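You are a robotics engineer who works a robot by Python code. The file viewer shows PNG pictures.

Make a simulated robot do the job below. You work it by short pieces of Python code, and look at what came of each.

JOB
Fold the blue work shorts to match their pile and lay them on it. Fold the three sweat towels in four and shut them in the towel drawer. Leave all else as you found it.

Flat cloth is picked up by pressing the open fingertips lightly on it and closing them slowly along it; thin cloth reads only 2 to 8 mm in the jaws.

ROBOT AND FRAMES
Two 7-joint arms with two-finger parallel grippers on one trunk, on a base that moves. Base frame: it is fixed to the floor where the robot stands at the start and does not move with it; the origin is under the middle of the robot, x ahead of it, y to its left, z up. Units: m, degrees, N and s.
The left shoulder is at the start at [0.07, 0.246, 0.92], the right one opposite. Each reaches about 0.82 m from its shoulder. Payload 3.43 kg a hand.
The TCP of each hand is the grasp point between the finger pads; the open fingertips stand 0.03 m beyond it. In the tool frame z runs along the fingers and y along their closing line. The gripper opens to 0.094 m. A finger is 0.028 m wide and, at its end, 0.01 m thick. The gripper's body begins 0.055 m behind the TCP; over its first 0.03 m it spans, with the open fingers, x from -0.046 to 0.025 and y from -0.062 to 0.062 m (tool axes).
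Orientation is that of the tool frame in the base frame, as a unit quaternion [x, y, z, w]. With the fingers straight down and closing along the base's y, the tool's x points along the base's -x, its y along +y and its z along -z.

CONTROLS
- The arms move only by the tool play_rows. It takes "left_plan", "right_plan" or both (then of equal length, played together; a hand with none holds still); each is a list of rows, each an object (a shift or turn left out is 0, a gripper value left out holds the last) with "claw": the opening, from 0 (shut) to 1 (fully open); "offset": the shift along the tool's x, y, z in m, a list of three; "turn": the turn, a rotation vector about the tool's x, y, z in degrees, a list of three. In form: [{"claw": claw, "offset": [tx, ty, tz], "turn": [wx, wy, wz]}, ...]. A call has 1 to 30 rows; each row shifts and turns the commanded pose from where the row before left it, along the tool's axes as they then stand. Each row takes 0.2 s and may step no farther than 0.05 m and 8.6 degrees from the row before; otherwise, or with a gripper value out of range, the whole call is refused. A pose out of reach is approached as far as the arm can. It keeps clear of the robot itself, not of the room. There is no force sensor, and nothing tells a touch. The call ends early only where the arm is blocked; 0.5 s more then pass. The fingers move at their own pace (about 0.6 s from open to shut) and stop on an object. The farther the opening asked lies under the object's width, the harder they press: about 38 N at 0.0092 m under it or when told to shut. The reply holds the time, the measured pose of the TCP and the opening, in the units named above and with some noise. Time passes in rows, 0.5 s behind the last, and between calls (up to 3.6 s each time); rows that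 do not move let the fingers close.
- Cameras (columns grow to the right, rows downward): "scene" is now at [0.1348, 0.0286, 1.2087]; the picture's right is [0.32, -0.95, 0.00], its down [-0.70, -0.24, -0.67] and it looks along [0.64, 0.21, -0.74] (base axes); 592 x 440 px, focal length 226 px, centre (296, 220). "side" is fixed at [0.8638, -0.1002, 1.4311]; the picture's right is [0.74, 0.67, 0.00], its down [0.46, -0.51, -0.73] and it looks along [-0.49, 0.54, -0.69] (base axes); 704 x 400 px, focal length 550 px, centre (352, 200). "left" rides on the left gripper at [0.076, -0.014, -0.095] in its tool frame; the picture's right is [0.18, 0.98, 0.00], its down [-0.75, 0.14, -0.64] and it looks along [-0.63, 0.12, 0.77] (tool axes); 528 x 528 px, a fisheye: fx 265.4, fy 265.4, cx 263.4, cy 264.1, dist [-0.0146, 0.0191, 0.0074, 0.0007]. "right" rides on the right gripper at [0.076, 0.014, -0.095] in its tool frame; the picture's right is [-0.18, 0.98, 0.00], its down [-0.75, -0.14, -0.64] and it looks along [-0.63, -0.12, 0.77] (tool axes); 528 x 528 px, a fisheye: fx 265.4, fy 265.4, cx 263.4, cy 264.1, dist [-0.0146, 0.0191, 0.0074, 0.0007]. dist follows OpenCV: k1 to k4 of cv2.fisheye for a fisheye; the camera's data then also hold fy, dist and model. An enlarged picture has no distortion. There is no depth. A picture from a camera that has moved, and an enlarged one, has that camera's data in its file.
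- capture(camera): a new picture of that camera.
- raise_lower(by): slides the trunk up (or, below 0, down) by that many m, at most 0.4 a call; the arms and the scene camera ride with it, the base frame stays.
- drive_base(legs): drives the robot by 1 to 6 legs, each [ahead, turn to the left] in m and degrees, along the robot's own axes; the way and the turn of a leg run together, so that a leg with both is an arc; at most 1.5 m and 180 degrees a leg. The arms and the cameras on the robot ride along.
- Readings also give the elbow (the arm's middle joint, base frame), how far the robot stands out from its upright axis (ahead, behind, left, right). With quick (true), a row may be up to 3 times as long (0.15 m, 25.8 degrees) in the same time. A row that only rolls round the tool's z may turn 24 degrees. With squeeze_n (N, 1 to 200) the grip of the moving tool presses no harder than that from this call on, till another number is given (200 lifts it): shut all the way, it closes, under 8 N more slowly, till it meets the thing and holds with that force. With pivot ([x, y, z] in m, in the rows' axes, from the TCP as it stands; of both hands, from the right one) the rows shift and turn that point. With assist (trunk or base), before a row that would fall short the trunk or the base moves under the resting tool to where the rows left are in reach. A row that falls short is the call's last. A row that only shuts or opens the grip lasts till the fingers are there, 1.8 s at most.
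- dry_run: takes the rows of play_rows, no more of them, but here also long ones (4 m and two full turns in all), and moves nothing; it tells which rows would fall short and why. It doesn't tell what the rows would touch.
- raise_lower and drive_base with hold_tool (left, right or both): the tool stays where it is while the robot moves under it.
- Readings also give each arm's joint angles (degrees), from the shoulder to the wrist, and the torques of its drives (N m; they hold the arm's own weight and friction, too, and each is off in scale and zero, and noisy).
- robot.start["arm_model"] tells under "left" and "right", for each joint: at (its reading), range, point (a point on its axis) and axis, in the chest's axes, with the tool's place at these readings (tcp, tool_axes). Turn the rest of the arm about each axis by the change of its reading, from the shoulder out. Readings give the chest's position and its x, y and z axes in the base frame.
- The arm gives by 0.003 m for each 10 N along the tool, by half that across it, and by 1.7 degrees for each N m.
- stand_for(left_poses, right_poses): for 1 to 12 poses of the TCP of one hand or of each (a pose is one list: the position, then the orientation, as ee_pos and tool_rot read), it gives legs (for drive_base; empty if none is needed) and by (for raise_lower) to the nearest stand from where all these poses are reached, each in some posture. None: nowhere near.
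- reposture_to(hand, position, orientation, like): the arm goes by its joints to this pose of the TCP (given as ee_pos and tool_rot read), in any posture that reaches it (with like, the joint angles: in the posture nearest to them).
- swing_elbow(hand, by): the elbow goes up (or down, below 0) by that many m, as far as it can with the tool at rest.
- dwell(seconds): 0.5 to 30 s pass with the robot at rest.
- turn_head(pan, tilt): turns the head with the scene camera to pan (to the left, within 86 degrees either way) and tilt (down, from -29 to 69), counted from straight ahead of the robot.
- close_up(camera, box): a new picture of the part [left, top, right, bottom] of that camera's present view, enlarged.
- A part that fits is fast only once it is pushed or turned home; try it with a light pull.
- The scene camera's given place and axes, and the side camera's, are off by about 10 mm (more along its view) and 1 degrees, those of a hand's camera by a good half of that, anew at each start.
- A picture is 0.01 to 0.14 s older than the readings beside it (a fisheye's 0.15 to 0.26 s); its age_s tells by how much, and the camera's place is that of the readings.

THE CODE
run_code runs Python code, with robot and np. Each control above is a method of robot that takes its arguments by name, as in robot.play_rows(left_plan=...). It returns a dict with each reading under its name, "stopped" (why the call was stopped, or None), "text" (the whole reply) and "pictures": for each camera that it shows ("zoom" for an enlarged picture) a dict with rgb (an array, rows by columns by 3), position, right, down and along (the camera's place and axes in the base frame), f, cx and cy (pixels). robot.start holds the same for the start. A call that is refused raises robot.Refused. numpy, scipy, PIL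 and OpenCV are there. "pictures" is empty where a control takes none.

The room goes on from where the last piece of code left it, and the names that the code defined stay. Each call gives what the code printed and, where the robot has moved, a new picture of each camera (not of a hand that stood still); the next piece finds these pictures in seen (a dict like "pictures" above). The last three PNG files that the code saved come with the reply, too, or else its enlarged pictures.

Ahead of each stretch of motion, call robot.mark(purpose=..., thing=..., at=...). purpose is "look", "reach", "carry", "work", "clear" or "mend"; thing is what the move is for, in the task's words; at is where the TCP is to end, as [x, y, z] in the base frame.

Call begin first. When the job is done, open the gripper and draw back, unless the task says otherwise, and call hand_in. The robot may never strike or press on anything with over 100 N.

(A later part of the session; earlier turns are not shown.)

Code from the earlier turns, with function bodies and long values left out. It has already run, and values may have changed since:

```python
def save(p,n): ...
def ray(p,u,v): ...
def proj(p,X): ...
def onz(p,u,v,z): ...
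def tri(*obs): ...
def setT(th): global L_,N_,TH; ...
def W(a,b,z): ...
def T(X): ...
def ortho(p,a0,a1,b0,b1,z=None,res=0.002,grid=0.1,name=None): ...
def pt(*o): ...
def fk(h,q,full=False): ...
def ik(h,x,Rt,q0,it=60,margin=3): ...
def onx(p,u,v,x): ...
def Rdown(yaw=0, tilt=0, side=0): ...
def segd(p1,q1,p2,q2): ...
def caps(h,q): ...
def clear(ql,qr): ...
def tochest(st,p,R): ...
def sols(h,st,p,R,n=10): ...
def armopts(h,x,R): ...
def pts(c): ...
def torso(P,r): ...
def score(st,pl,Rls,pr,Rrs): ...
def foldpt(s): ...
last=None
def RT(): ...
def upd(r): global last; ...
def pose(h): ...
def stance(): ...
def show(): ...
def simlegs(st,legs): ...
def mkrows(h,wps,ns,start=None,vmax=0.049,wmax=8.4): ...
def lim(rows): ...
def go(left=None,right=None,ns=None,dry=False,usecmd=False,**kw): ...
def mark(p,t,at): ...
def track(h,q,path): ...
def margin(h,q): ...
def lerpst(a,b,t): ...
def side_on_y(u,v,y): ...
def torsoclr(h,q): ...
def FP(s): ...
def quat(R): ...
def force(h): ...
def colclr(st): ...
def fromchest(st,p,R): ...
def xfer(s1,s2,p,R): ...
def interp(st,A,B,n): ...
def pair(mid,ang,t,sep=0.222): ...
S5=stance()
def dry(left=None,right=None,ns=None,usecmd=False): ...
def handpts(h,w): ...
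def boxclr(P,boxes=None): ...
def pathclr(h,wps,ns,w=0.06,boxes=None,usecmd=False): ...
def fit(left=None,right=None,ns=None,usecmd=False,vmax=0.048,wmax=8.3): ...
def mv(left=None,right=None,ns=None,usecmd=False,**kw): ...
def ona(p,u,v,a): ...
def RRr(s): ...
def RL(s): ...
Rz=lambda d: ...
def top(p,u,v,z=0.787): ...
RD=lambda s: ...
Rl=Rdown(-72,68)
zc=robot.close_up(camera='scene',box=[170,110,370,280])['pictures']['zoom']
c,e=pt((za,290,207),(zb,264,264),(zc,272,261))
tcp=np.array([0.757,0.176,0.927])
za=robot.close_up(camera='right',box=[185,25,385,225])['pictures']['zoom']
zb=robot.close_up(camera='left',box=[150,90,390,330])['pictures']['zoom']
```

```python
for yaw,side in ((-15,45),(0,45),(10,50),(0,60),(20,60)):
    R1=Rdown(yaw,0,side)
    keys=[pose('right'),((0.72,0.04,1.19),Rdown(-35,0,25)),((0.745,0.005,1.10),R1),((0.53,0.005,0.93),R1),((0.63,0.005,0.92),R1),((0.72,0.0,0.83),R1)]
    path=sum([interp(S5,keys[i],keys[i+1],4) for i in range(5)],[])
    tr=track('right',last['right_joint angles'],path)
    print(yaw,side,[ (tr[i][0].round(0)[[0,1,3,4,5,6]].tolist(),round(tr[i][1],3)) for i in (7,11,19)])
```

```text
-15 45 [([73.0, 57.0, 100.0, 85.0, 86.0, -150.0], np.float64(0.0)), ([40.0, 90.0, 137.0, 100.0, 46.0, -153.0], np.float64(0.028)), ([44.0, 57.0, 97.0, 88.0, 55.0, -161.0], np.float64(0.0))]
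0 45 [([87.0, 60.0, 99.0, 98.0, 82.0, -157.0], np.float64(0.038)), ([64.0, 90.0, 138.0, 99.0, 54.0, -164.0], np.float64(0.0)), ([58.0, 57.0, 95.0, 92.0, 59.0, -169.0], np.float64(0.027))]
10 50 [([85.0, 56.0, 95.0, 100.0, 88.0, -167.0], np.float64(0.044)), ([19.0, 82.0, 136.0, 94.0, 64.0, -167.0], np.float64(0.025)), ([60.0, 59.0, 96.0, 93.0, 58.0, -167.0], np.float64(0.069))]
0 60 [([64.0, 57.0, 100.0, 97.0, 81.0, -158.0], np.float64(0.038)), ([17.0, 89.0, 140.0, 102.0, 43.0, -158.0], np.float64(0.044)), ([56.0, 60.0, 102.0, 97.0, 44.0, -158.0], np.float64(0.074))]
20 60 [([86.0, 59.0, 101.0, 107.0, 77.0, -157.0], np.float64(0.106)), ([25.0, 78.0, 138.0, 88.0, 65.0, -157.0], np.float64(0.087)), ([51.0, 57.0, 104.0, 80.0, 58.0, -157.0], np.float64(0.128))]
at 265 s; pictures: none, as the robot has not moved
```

```python
mark('work','orange sweat towel',(0.76,0.315,1.09))
R1=Rdown(-22,0,42)
mv(left=[((0.76,0.27,0.99),Rdown(-80,40)),((0.76,0.315,1.095),Rdown(-90,8))],right=[((0.73,0.05,1.17),Rdown(-40,0,20)),((0.753,0.004,1.085),R1)],ns=[6,6],usecmd=True);show()
zc=robot.close_up(camera='scene',box=[150,100,390,280])['pictures']['zoom'];save(zc,'c.png')
```

```text
[array([0.023, 5.581]), array([0.021, 4.942])] every row is in reach
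left at [0.7591 0.3155 1.0954] err mm [-0.9  0.5  0.4] deg 0.3 w 0.003
right at [0.7529 0.0036 1.0847] err mm [-0.1 -0.4 -0.3] deg 0.4 w 0.0019
t 268.2 stance (np.float64(0.2046), np.float64(0.1764), np.float64(-0.2), 1.1616) out [0.61, 0.27, 0.43, 0.56]
left [0.7591 0.3155 1.0954] z-axis [ 0.   -0.14 -0.99] y-axis [1. 0. 0.] w 0.003 q [135.0, 24.2, 44.6, 83.7, -14.9, -85.6, -29.3] elbow [0.48 0.52 1.34]
right [0.7529 0.0036 1.0847] z-axis [ 0.25  0.62 -0.75] y-axis [0.28 0.69 0.67] w 0.0019 q [72.9, 58.3, 121.3, 102.6, 79.3, 83.7, -141.1] elbow [ 0.45 -0.3   1.12]
at 269 s; pictures: scene, right, left, side, c.png
```

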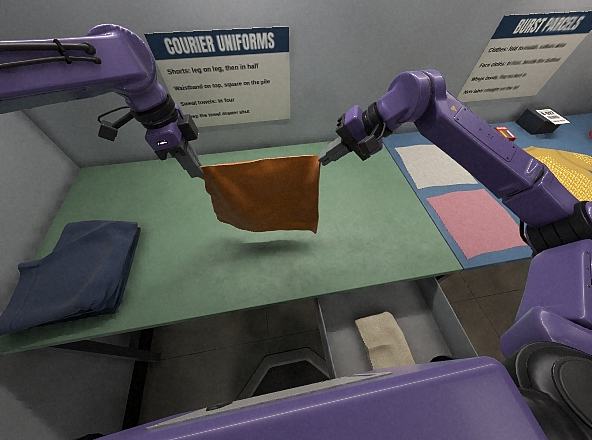

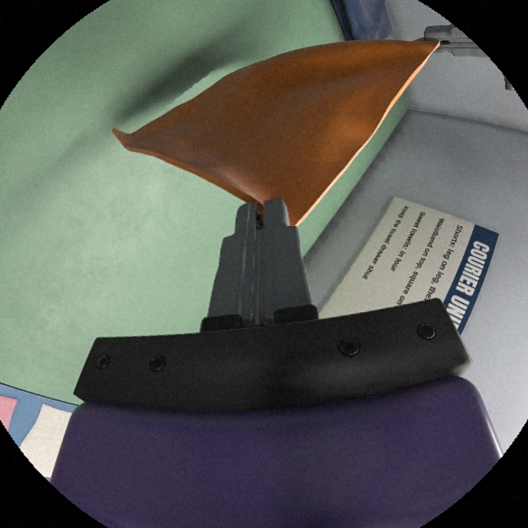

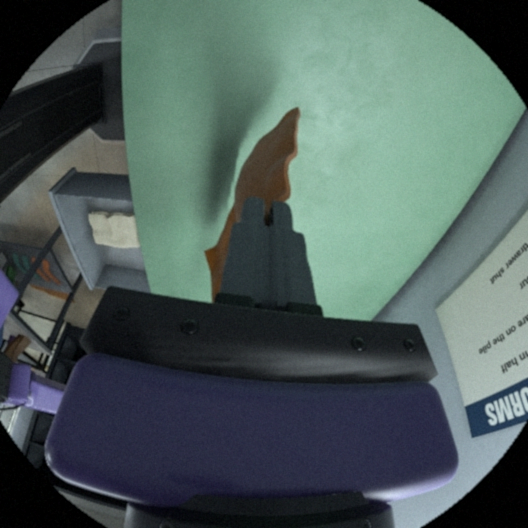

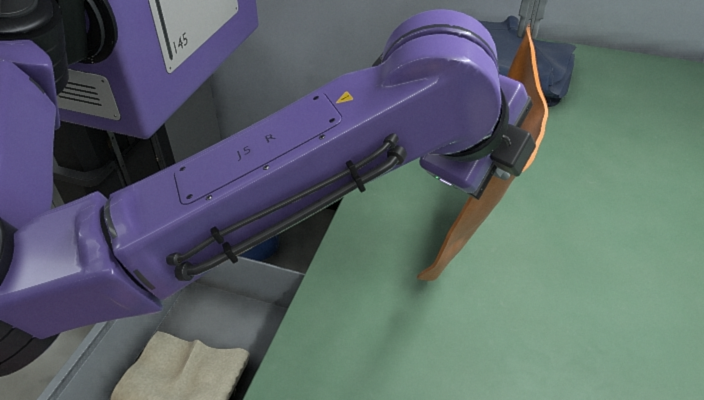

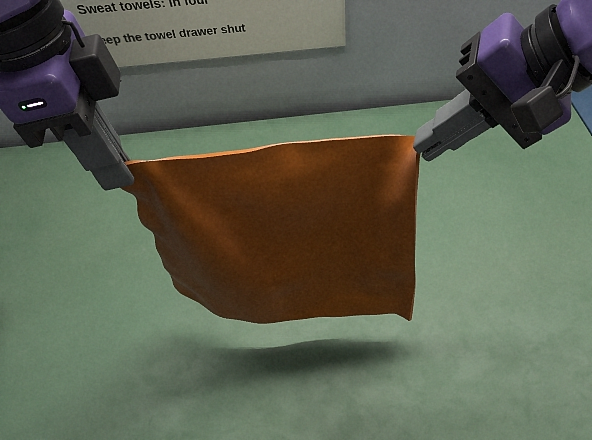

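```python
print('BR',pt((zc,411,320),(seen['right'],113,130),(seen['left'],205,252),(seen['side'],420,278)))
print('BL',pt((zc,176,290),(seen['left'],298,108)))
print('mid',ona(zc,265,323,0.75),ona(zc,330,317,0.745))
print('top right',pt((zc,410,135),(seen['right'],297,225)))
```

```text
BR (array([0.6909, 0.0355, 0.8376]), [0.0066, 0.0037, 0.0056, 0.0043])
BL (array([0.7946, 0.329 , 0.8436]), [0.0002, 0.0002])
mid [0.75   0.2209 0.8011] [0.745  0.1324 0.7998]
top right (array([0.7702, 0.0346, 1.0728]), [0.0016, 0.0016])
at 269 s; pictures: none, as the robot has not moved
```

```python
mark('work','orange sweat towel',(0.54,0.315,0.92))
path=[(0.80,-0.012),(0.765,-0.052),(0.675,-0.072),(0.62,-0.11)]
mv(left=[((a,0.315,1.095+dz),) for a,dz in path],right=[((a-0.007,0.002,1.085+dz-0.005),) for a,dz in path],ns=[3,3,6,4],usecmd=True)
zc=robot.close_up(camera='scene',box=[160,160,380,325])['pictures']['zoom'];save(zc,'a.png')
save(robot.close_up(camera='side',box=[290,80,560,330])['pictures']['zoom'],'b.png')
```

```text
[array([0.022, 0.   ]), array([0.021, 0.   ])] every row is in reach
left at [0.6193 0.3151 0.9853] err mm [-0.7  0.1  0.3] deg 0.4 w 0.003
right at [0.6117 0.0008 0.9702] err mm [-1.3 -1.2  0.2] deg 0.5 w 0.0019
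at 275 s; pictures: scene, right, left, side, a.png, b.png
```

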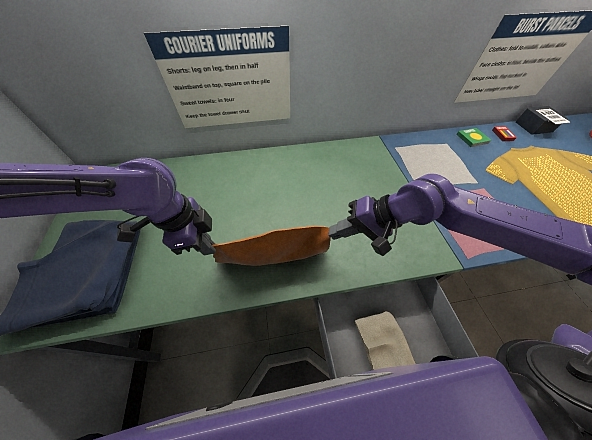

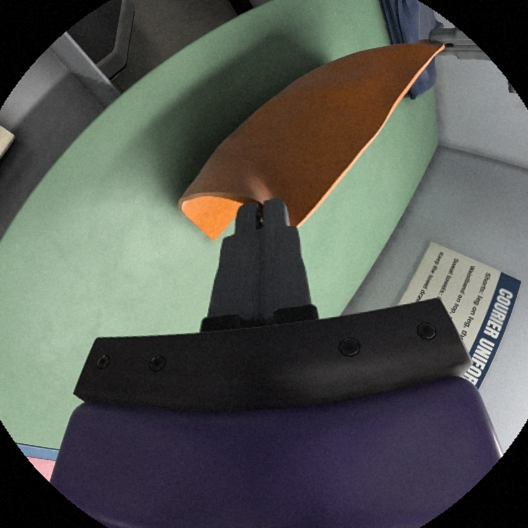

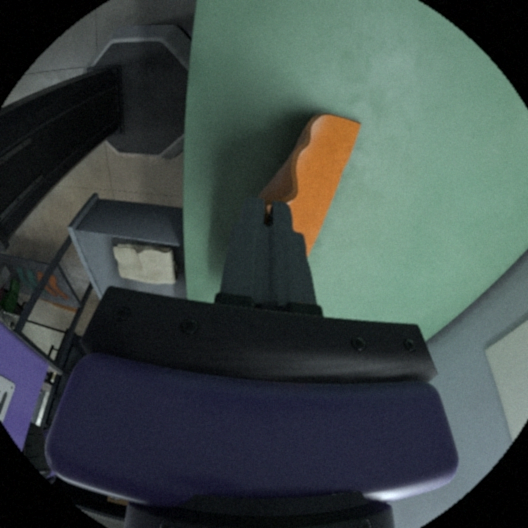

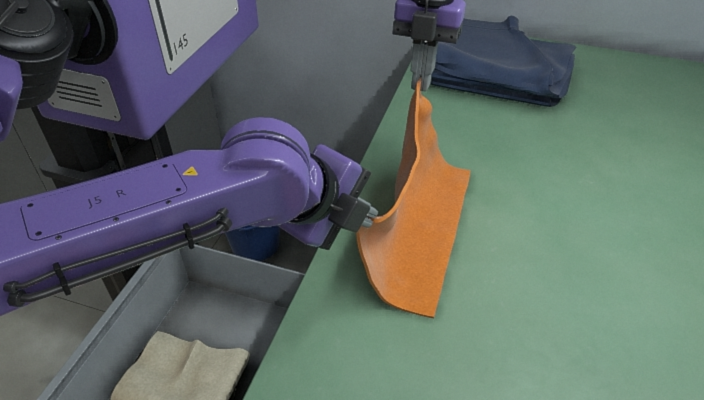

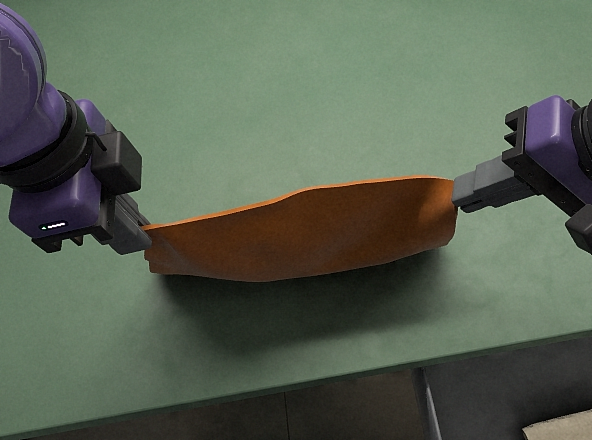

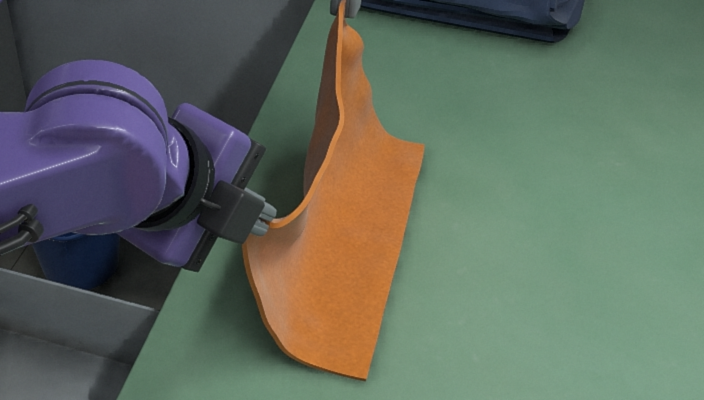

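```python
print(T(onz(seen['left'],360,124,0.783)),T(onz(seen['side'],470,170,0.783)),T(onz(seen['right'],214,240,0.783)),T(onz(seen['side'],435,317,0.783)))
path=[(0.555,-0.19)]
mv(left=[((a,0.315,1.095+dz),) for a,dz in path],right=[((a-0.007,0.0,1.085+dz-0.005),) for a,dz in path],ns=[6],usecmd=True)
zb=robot.close_up(camera='side',box=[290,100,540,340])['pictures']['zoom'];save(zb,'b.png')
ortho(zb,0.5,0.82,-0.05,0.4,z=0.783,res=0.0008,grid=0.05,name='a.png');
```

```text
[0.7191 0.3416 0.783 ] [0.7104 0.3535 0.783 ] [0.7207 0.0176 0.783 ] [0.7169 0.0189 0.783 ]
[array([0.022, 0.   ]), array([0.022, 0.   ])] every row is in reach
left at [0.5536 0.3149 0.9052] err mm [-1.4 -0.1  0.2] deg 0.2 w 0.003
right at [ 0.5463 -0.0015  0.8909] err mm [-1.7 -1.5  0.9] deg 0.6 w 0.0019
at 277 s; pictures: scene, right, left, side, b.png, a.png
```

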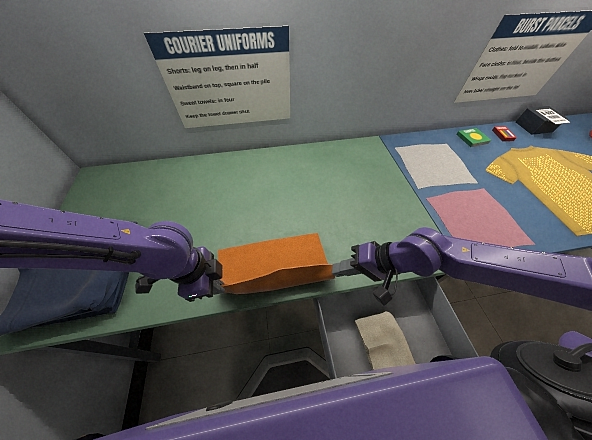

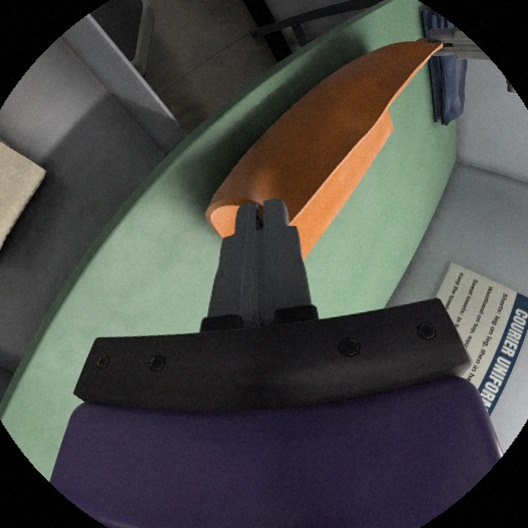

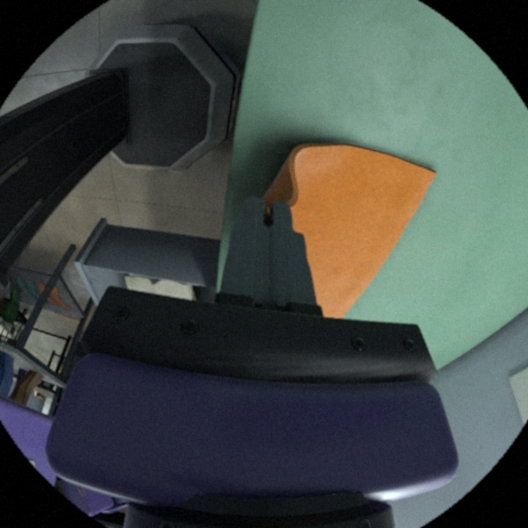

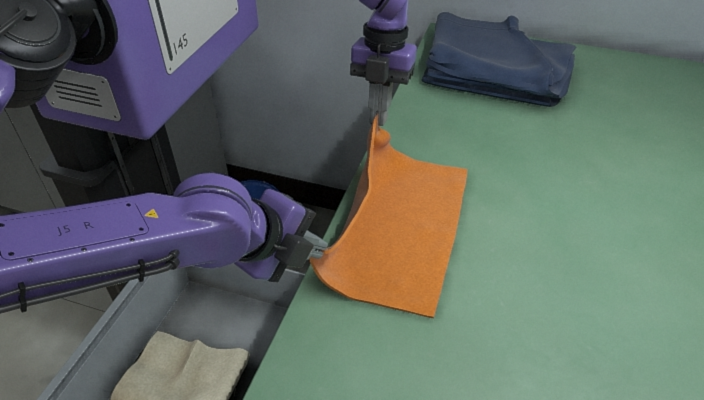

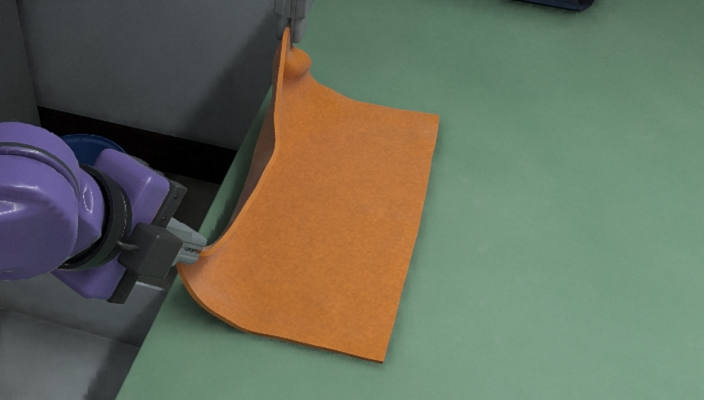

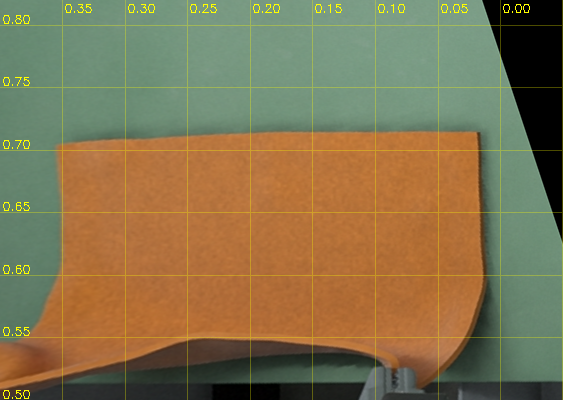

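```python
RLf=RL(-32);RRf=Rdown(-12,-10,40)
tl=np.array([0.689,0.329,0.802]);tr=np.array([0.699,0.036,0.804])
pl=tl-0.03*RLf[:,2];pr=tr-0.03*RRf[:,2];print(pl,pr)
wl=[((0.61,0.322,0.905),RL(-12)),((0.67,0.328,0.87),RL(-25)),(pl,RLf)]
wr=[((0.605,0.005,0.897),Rdown(-18,-3,42)),((0.665,0.012,0.865),Rdown(-14,-7,41)),(pr,RRf)]
print(pathclr('left',wl,[4,4,4],0.004,usecmd=True).min(),pathclr('right',wr,[4,4,4],0.004,usecmd=True).min())
mark('work','orange sweat towel',pl)
mv(left=wl,right=wr,ns=[4,4,4],usecmd=True)
zc=robot.close_up(camera='scene',box=[190,195,370,320])['pictures']['zoom'];save(zc,'a.png')
save(robot.close_up(camera='side',box=[320,110,560,340])['pictures']['zoom'],'b.png')
```

```text
[0.7047 0.3332 0.8272] [0.6989 0.0163 0.8266]
0.014 0.014
[array([0.019, 3.25 ]), array([0.019, 1.451])] every row is in reach
left at [0.7051 0.3338 0.8272] err mm [0.3 0.6 0. ] deg 0.4 w 0.003
right at [0.6976 0.0147 0.8258] err mm [-1.3 -1.6 -0.8] deg 0.5 w 0.0019
at 280 s; pictures: scene, right, left, side, a.png, b.png
```

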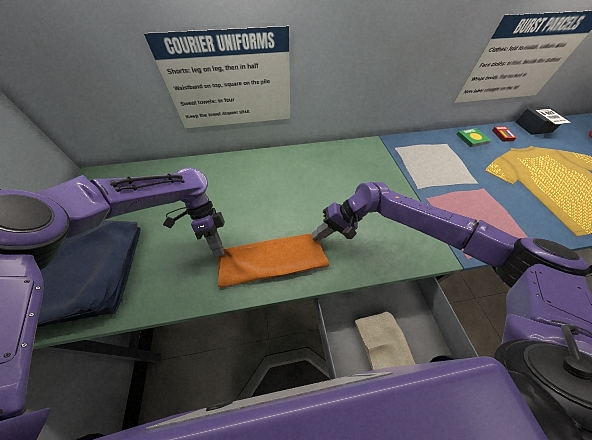

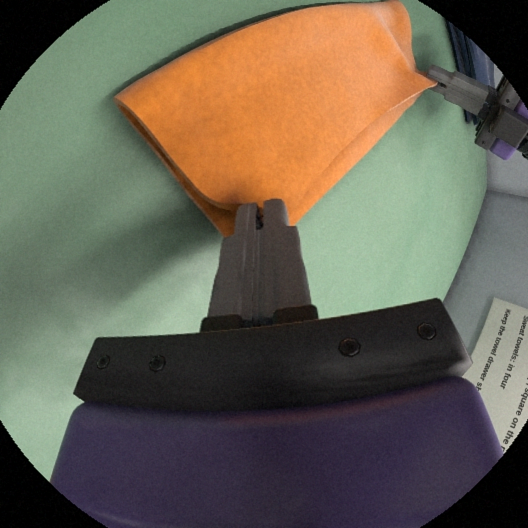

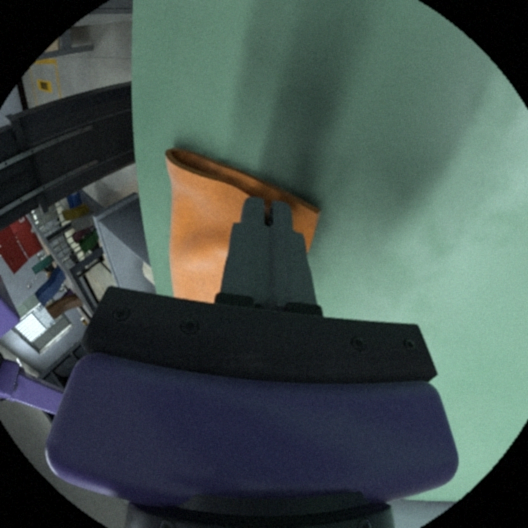

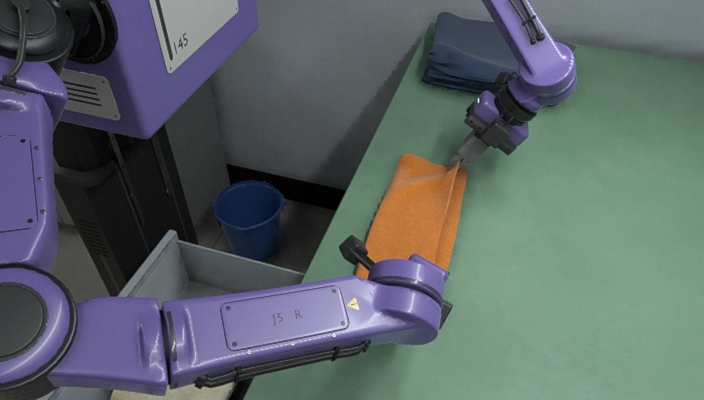

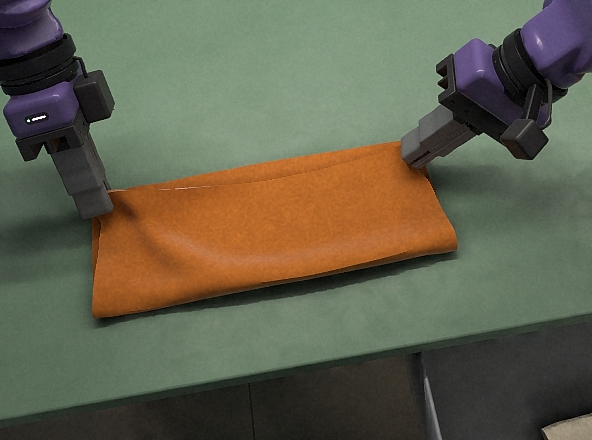

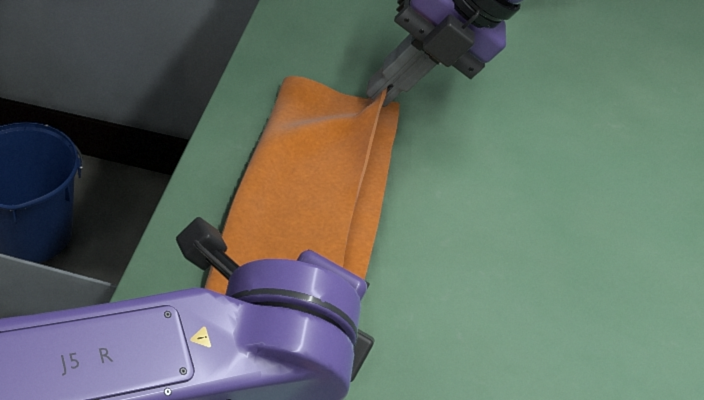

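```python
pl2=pl+[0.014,0.008,-0.002];pr2=pr+[0.008,-0.002,0.0]
mark('clear','orange sweat towel',(0.68,-0.04,0.89))
mv(left=[(pl2,),(pl2+[0,0,0.001],None,0.3),(pl2+[0.01,0.04,0.012],),((0.68,0.46,0.95),Rdown(-90,25),0.5)],
   right=[(pr2,),(pr2+[0,0,0.003],None,0.3),(pr2+[0.005,-0.04,0.025],),((0.68,0.02,0.92),Rdown(-70,0,10),0.6)],ns=[2,2,3,6],usecmd=True)
zc=robot.close_up(camera='scene',box=[190,195,370,320])['pictures']['zoom'];save(zc,'a.png')
ortho(zc,0.5,0.8,-0.05,0.4,z=0.787,res=0.0007,grid=0.05,name='b.png')
ortho(robot.capture(camera='left')['pictures']['left'],0.5,0.8,-0.05,0.4,z=0.787,res=0.0007,grid=0.05,name='c.png');
```

```text
[array([0.023, 4.516]), array([0.021, 7.878])] every row is in reach
left at [0.6788 0.46   0.9507] err mm [-1.2  0.   0.7] deg 0.4 w 0.0473
right at [0.6791 0.0191 0.9203] err mm [-0.9 -0.9  0.3] deg 0.4 w 0.0559
at 284 s; pictures: scene, right, left, side, a.png, b.png, c.png
```

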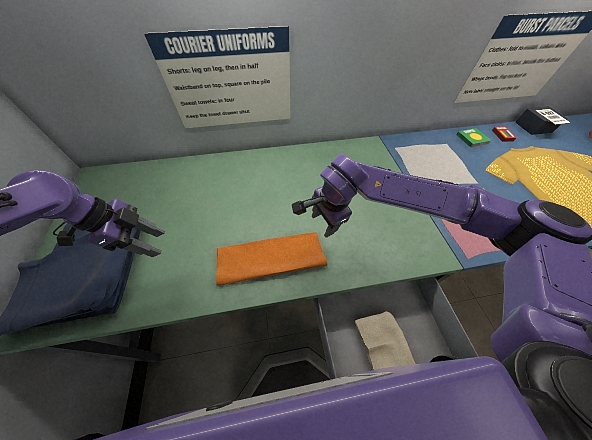

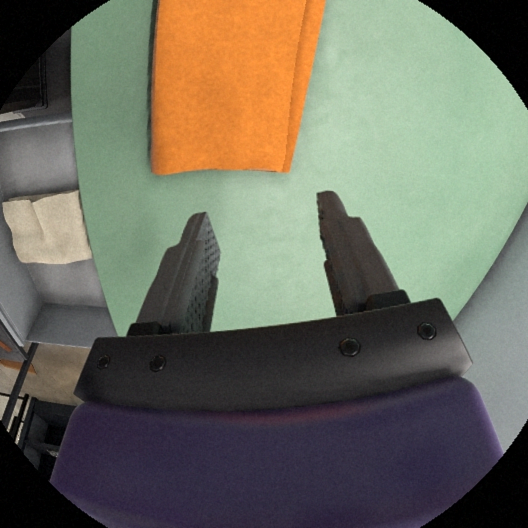

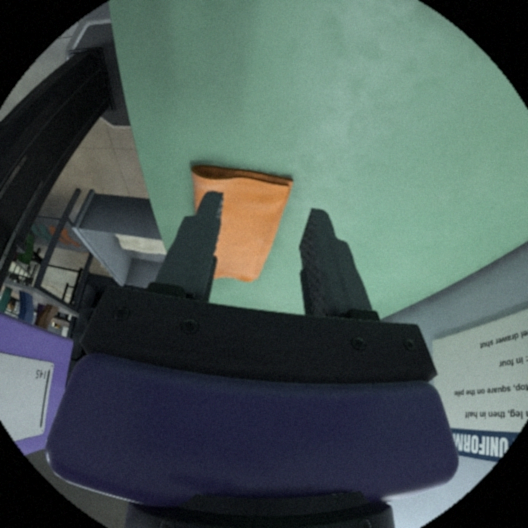

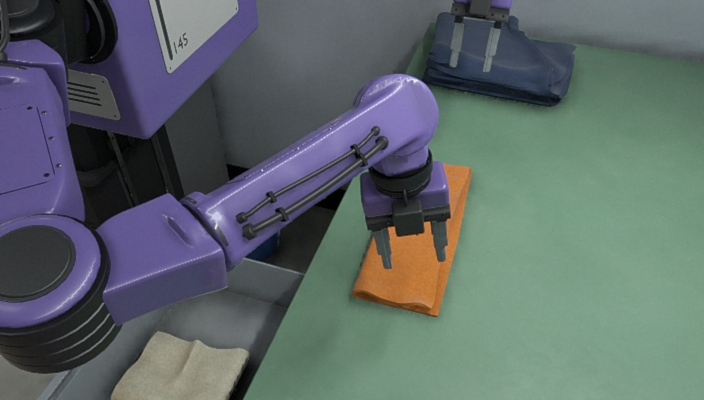

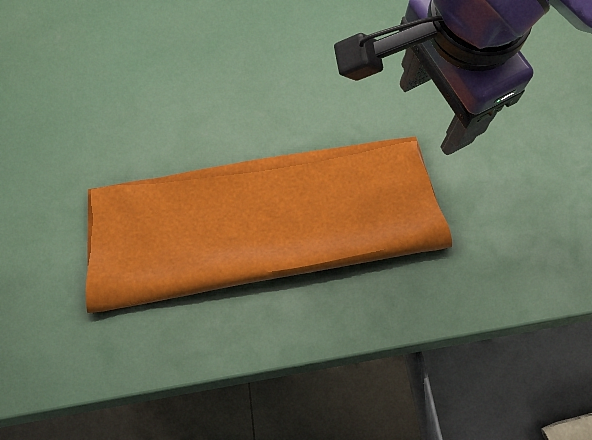

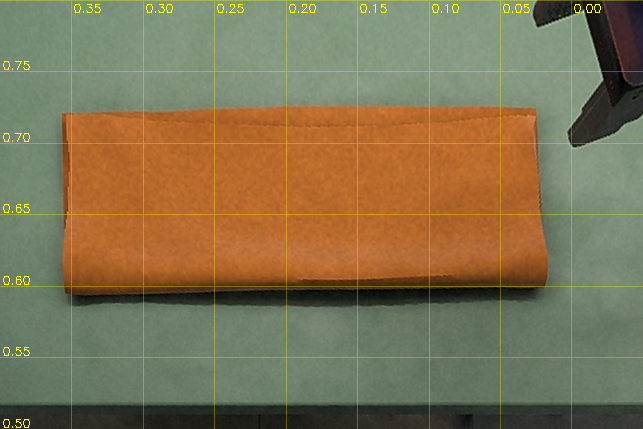

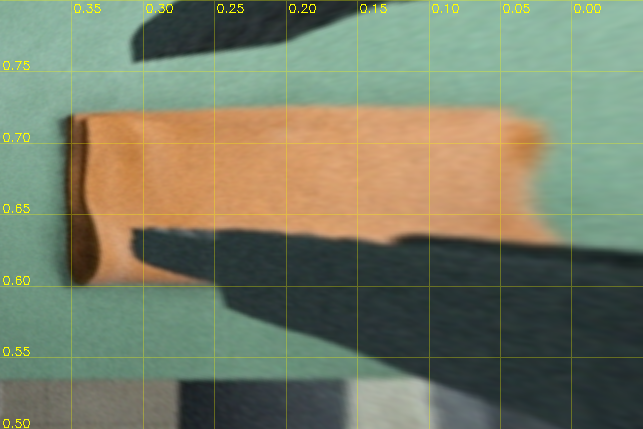

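```python
mark('work','orange sweat towel',(0.657,0.186,0.93))
Rp=Rdown(-179)
mv(right=[((0.66,0.16,0.88),Rdown(-165),0.97),((0.657,0.185,0.835),Rp),((0.657,0.185,0.8145),)],ns=[10,3,2])
mv(right=[(None,None,0.12),(None,None,0.0)],ns=[11,2],usecmd=True,squeeze_n=20)
mv(right=[((0.655,0.18,0.89),),((0.62,0.12,0.955),RD(20))],ns=[4,4],usecmd=True)
zc=robot.close_up(camera='scene',box=[190,170,370,320])['pictures']['zoom'];save(zc,'a.png')
zb=robot.close_up(camera='left',box=[150,130,370,330])['pictures']['zoom'];save(zb,'b.png')
```

```text
[array([0.02 , 7.955])] every row is in reach
right at [0.6566 0.1856 0.8168] err mm [-0.4  0.6  2.3] deg 0.4 w 0.091
[array([0., 0.])] every row is in reach
right at [0.6564 0.1859 0.8173] err mm [-0.6  0.9  2.8] deg 0.4 w 0.0157
[array([0.029, 5.006])] every row is in reach
right at [0.6198 0.1201 0.9551] err mm [-0.2  0.1  0.1] deg 0.3 w 0.0143
at 297 s; pictures: scene, right, side, a.png, b.png
```

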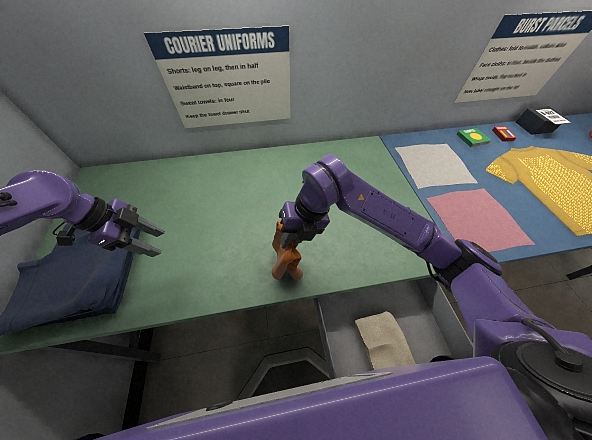

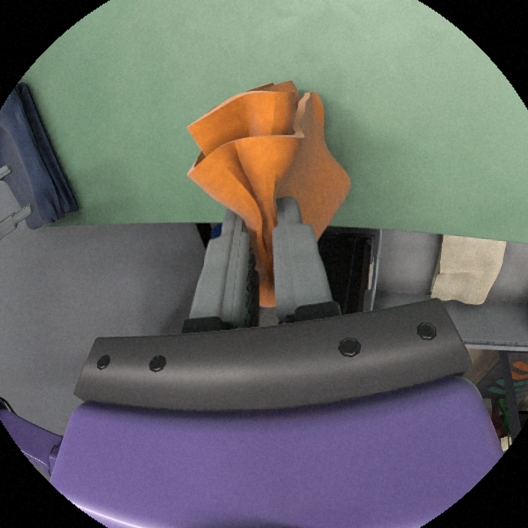

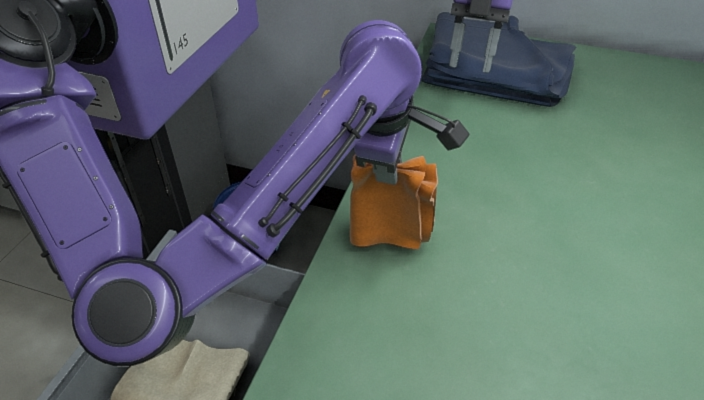

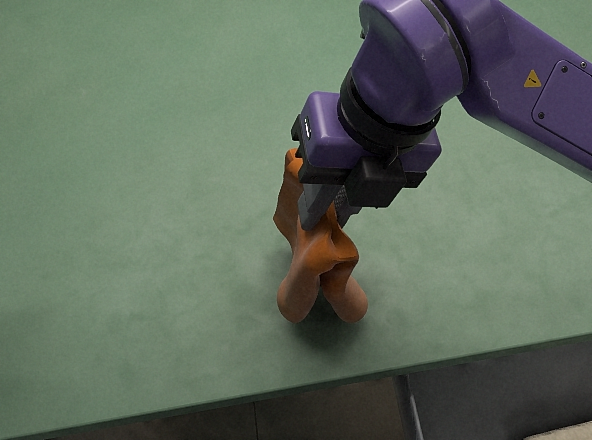

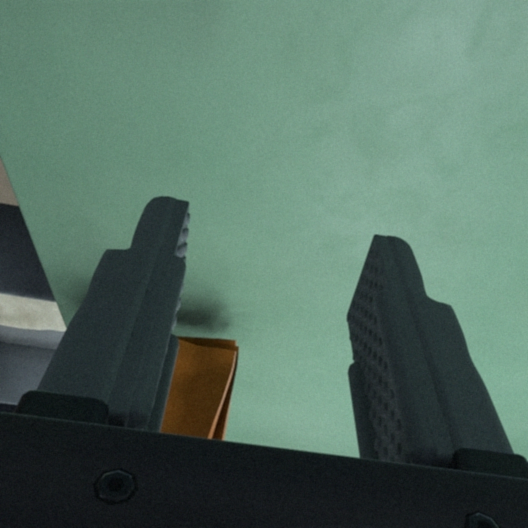

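```python
mark('carry','orange sweat towel',(0.38,-0.17,0.71))
wr=[((0.52,-0.06,0.955),RD(38)),((0.41,-0.15,0.935),RD(48)),((0.39,-0.10,0.845),RD(50)),((0.382,-0.045,0.81),RD(52)),((0.38,-0.005,0.787),RD(55))];ns=[5,5,4,3,3]
lay=[((0.38,-0.05,0.765),RD(55)),((0.38,-0.12,0.745),RD(58)),((0.38,-0.175,0.705),RD(48))]
print(pathclr('right',wr+lay,ns+[3,3,3],0.015,usecmd=True))
if dry(right=wr+lay,ns=ns+[3,3,3],usecmd=True):
    mv(right=wr,ns=ns,usecmd=True)
    save(robot.close_up(camera='scene',box=[300,270,470,390])['pictures']['zoom'],'a.png')
    zb=robot.close_up(camera='side',box=[110,220,320,400])['pictures']['zoom'];save(zb,'b.png')
```

```text
[0.141 0.141 0.14  0.14  0.14  0.141 0.14  0.14  0.144 0.149 0.151 0.144 0.13  0.117 0.096 0.082 0.071 0.062 0.054 0.047 0.04  0.036 0.032 0.03
 0.029 0.029 0.029 0.029 0.026 0.014]
[array([0.049, 3.6  ])] every row is in reach
[array([0.04, 3.  ])] every row is in reach
right at [ 0.379  -0.0045  0.7877] err mm [-1.   0.5  0.7] deg 0.3 w 0.0138
at 303 s; pictures: scene, right, side, a.png, b.png
```

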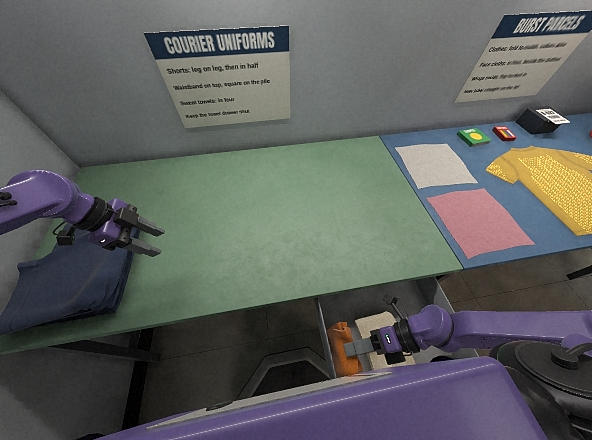

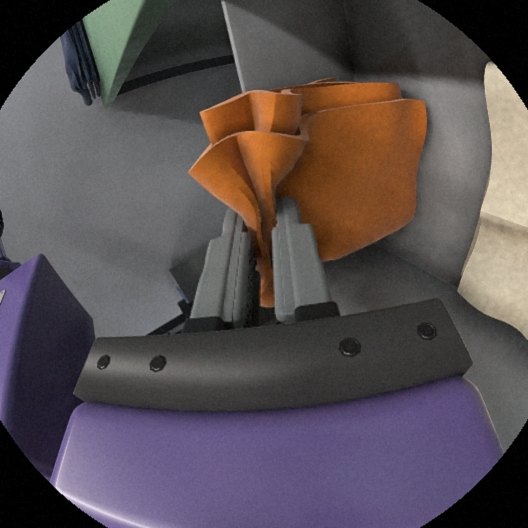

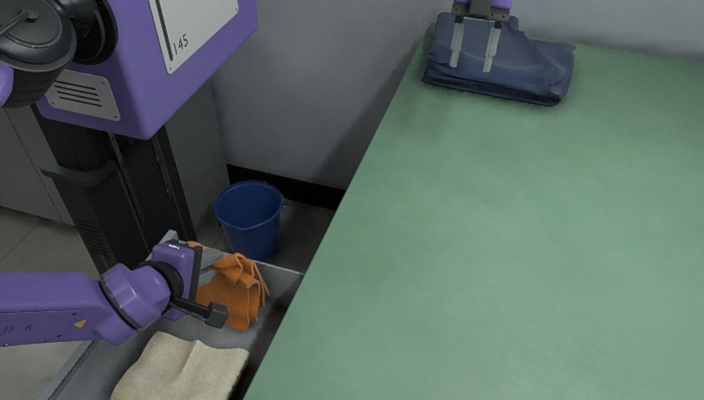

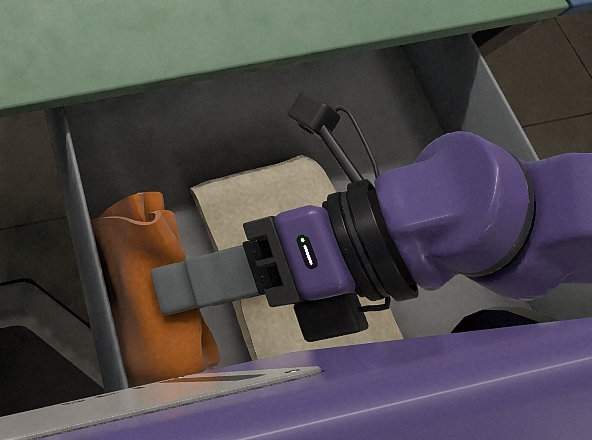

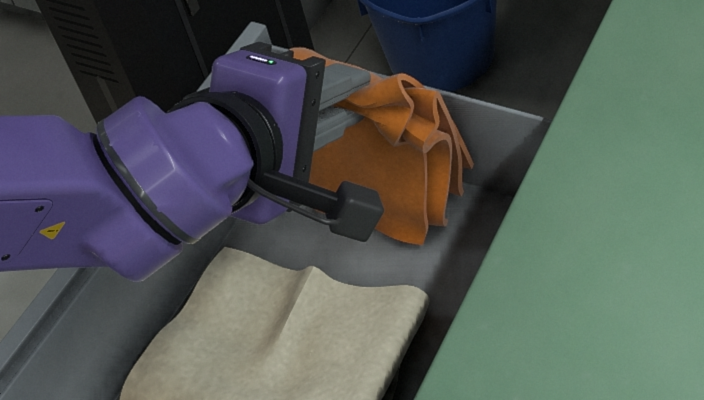

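```python
print(pt((zb,424,243),(seen['right'],425,101)))
lay=[((0.38,-0.025,0.757),RD(55)),((0.38,-0.07,0.74),RD(57)),((0.38,-0.135,0.728),RD(58))]
mv(right=lay,ns=[3,3,4],usecmd=True)
save(robot.close_up(camera='scene',box=[310,275,460,385])['pictures']['zoom'],'a.png')
zb=robot.close_up(camera='side',box=[90,240,300,400])['pictures']['zoom'];save(zb,'b.png')
```

```text
(array([ 0.4386, -0.0321,  0.6936]), [0.0002, 0.0002])
[array([0.02 , 0.667])] every row is in reach
right at [ 0.3782 -0.1336  0.7278] err mm [-1.8  1.4 -0.2] deg 0.4 w 0.0138
at 306 s; pictures: scene, right, side, a.png, b.png
```

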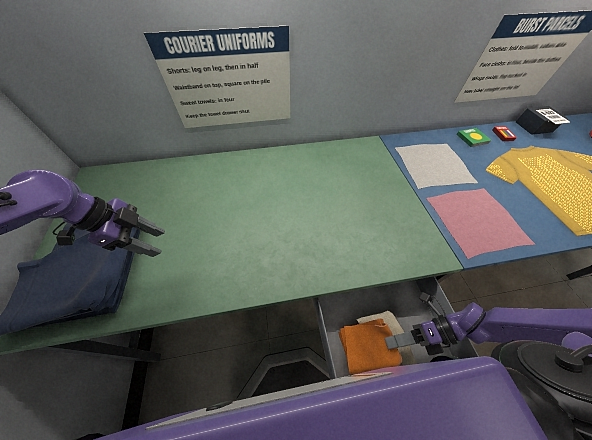

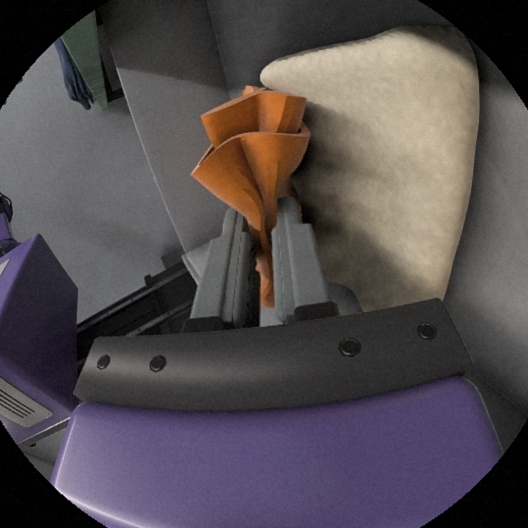

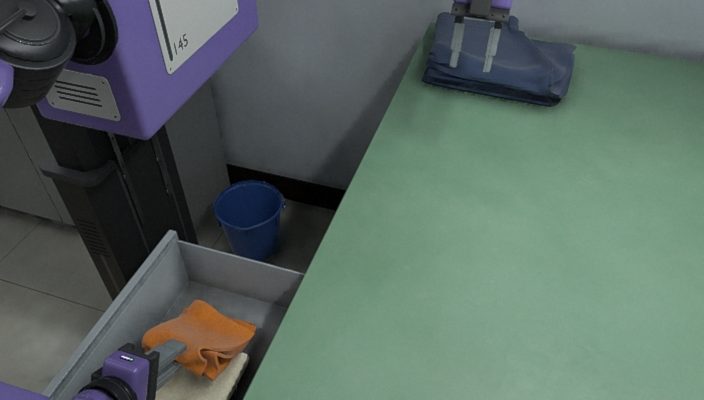

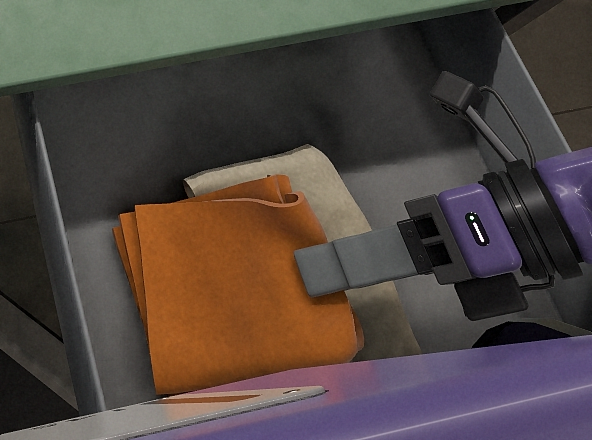

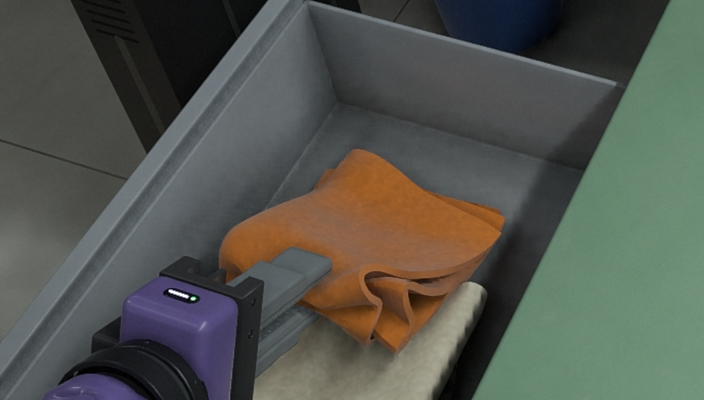

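```python
w1=[((0.38,-0.165,0.703),RD(48))]
w2=[((0.38,-0.165,0.706),RD(46),0.42),((0.38,-0.20,0.738),RD(36)),((0.39,-0.23,0.82),RD(28),0.5)]
print(pathclr('right',w1+w2,[3,2,3,3],0.04,usecmd=True))
mv(right=w1,ns=[3],usecmd=True)
mark('clear','orange sweat towel',(0.39,-0.23,0.82))
mv(right=w2,ns=[2,3,3],usecmd=True);show()
save(robot.close_up(camera='scene',box=[310,275,460,385])['pictures']['zoom'],'a.png')
zb=robot.close_up(camera='side',box=[90,240,300,400])['pictures']['zoom'];save(zb,'b.png')
```

```text
[0.029 0.029 0.029 0.024 0.025 0.025 0.022 0.025 0.029 0.037 0.069 0.08 ]
[array([0.016, 3.333])] every row is in reach
right at [ 0.3777 -0.1634  0.7031] err mm [-2.3  1.6  0.1] deg 0.5 w 0.0135
[array([0.036, 3.333])] every row is in reach
right at [ 0.3882 -0.2288  0.8202] err mm [-1.8  1.2  0.2] deg 0.3 w 0.0494
t 309.6 stance (np.float64(0.2046), np.float64(0.1764), np.float64(-0.2), 1.1594) out [0.53, 0.27, 0.58, 0.57]
left [0.6791 0.46   0.9507] z-axis [ 0.   -0.42 -0.91] y-axis [ 1.    0.01 -0.  ] w 0.0473 q [131.4, 65.1, 34.9, 106.7, -34.9, -69.3, -49.9] elbow [0.39 0.68 1.23]
right [ 0.3882 -0.2288  0.8202] z-axis [-0.    0.47 -0.88] y-axis [-0.   -0.88 -0.47] w 0.0494 q [39.2, 122.4, 86.3, 129.2, 111.6, 47.3, -36.9] elbow [ 0.19 -0.33  1.26]
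at 310 s; pictures: scene, right, side, a.png, b.png
```

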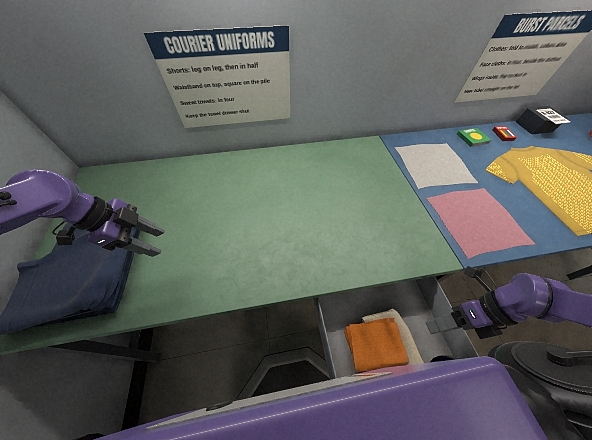

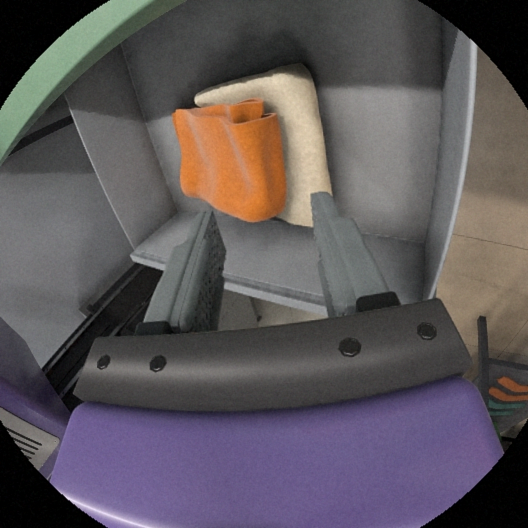

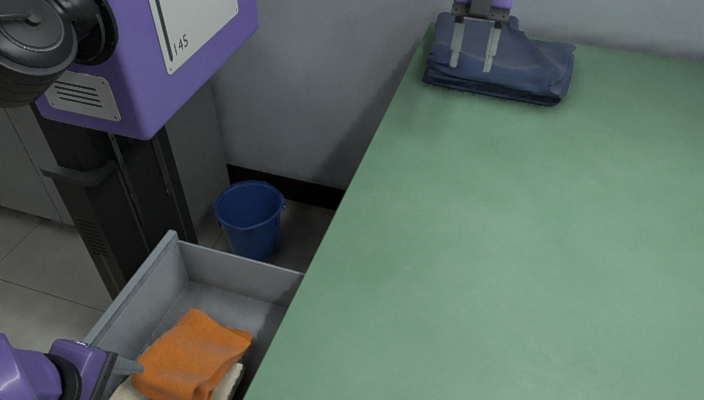

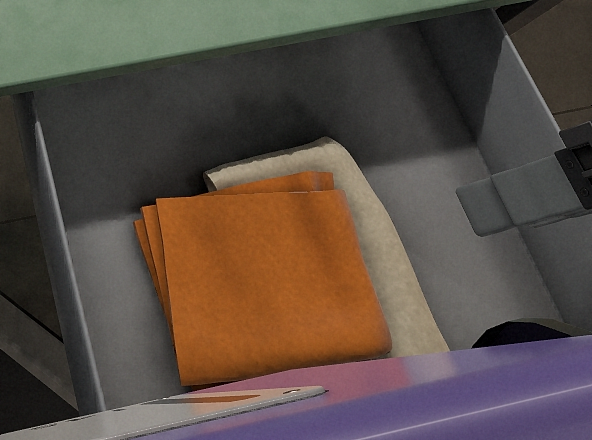

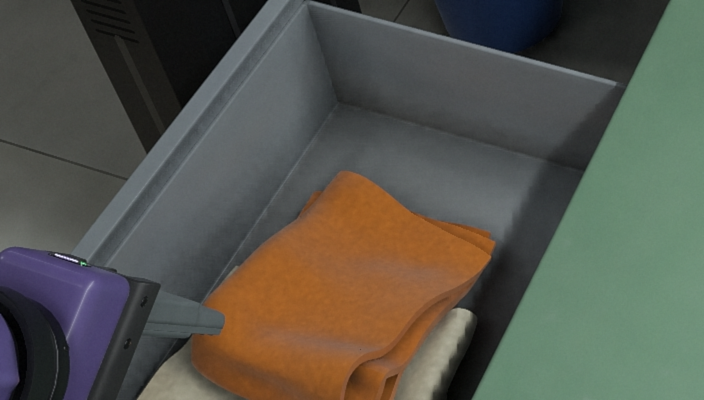

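```python
mark('look','third sweat towel',(0.39,-0.23,0.82))
upd(robot.turn_head(pan=-80,tilt=20))
s=robot.capture(camera='scene')['pictures']['scene'];sc15=s
u=proj(s,W(1.02,-1.45,0.8));print(u)
zr_=robot.close_up(camera='scene',box=[int(u[0])-50,int(u[1])-37,int(u[0])+50,int(u[1])+37])['pictures']['zoom'];save(zr_,'a.png')
save(robot.close_up(camera='scene',box=[392,150,592,440])['pictures']['zoom'],'b.png')
```

```text
[235.8633 232.477 ]
at 311 s; pictures: scene, right, side, a.png, b.png
```

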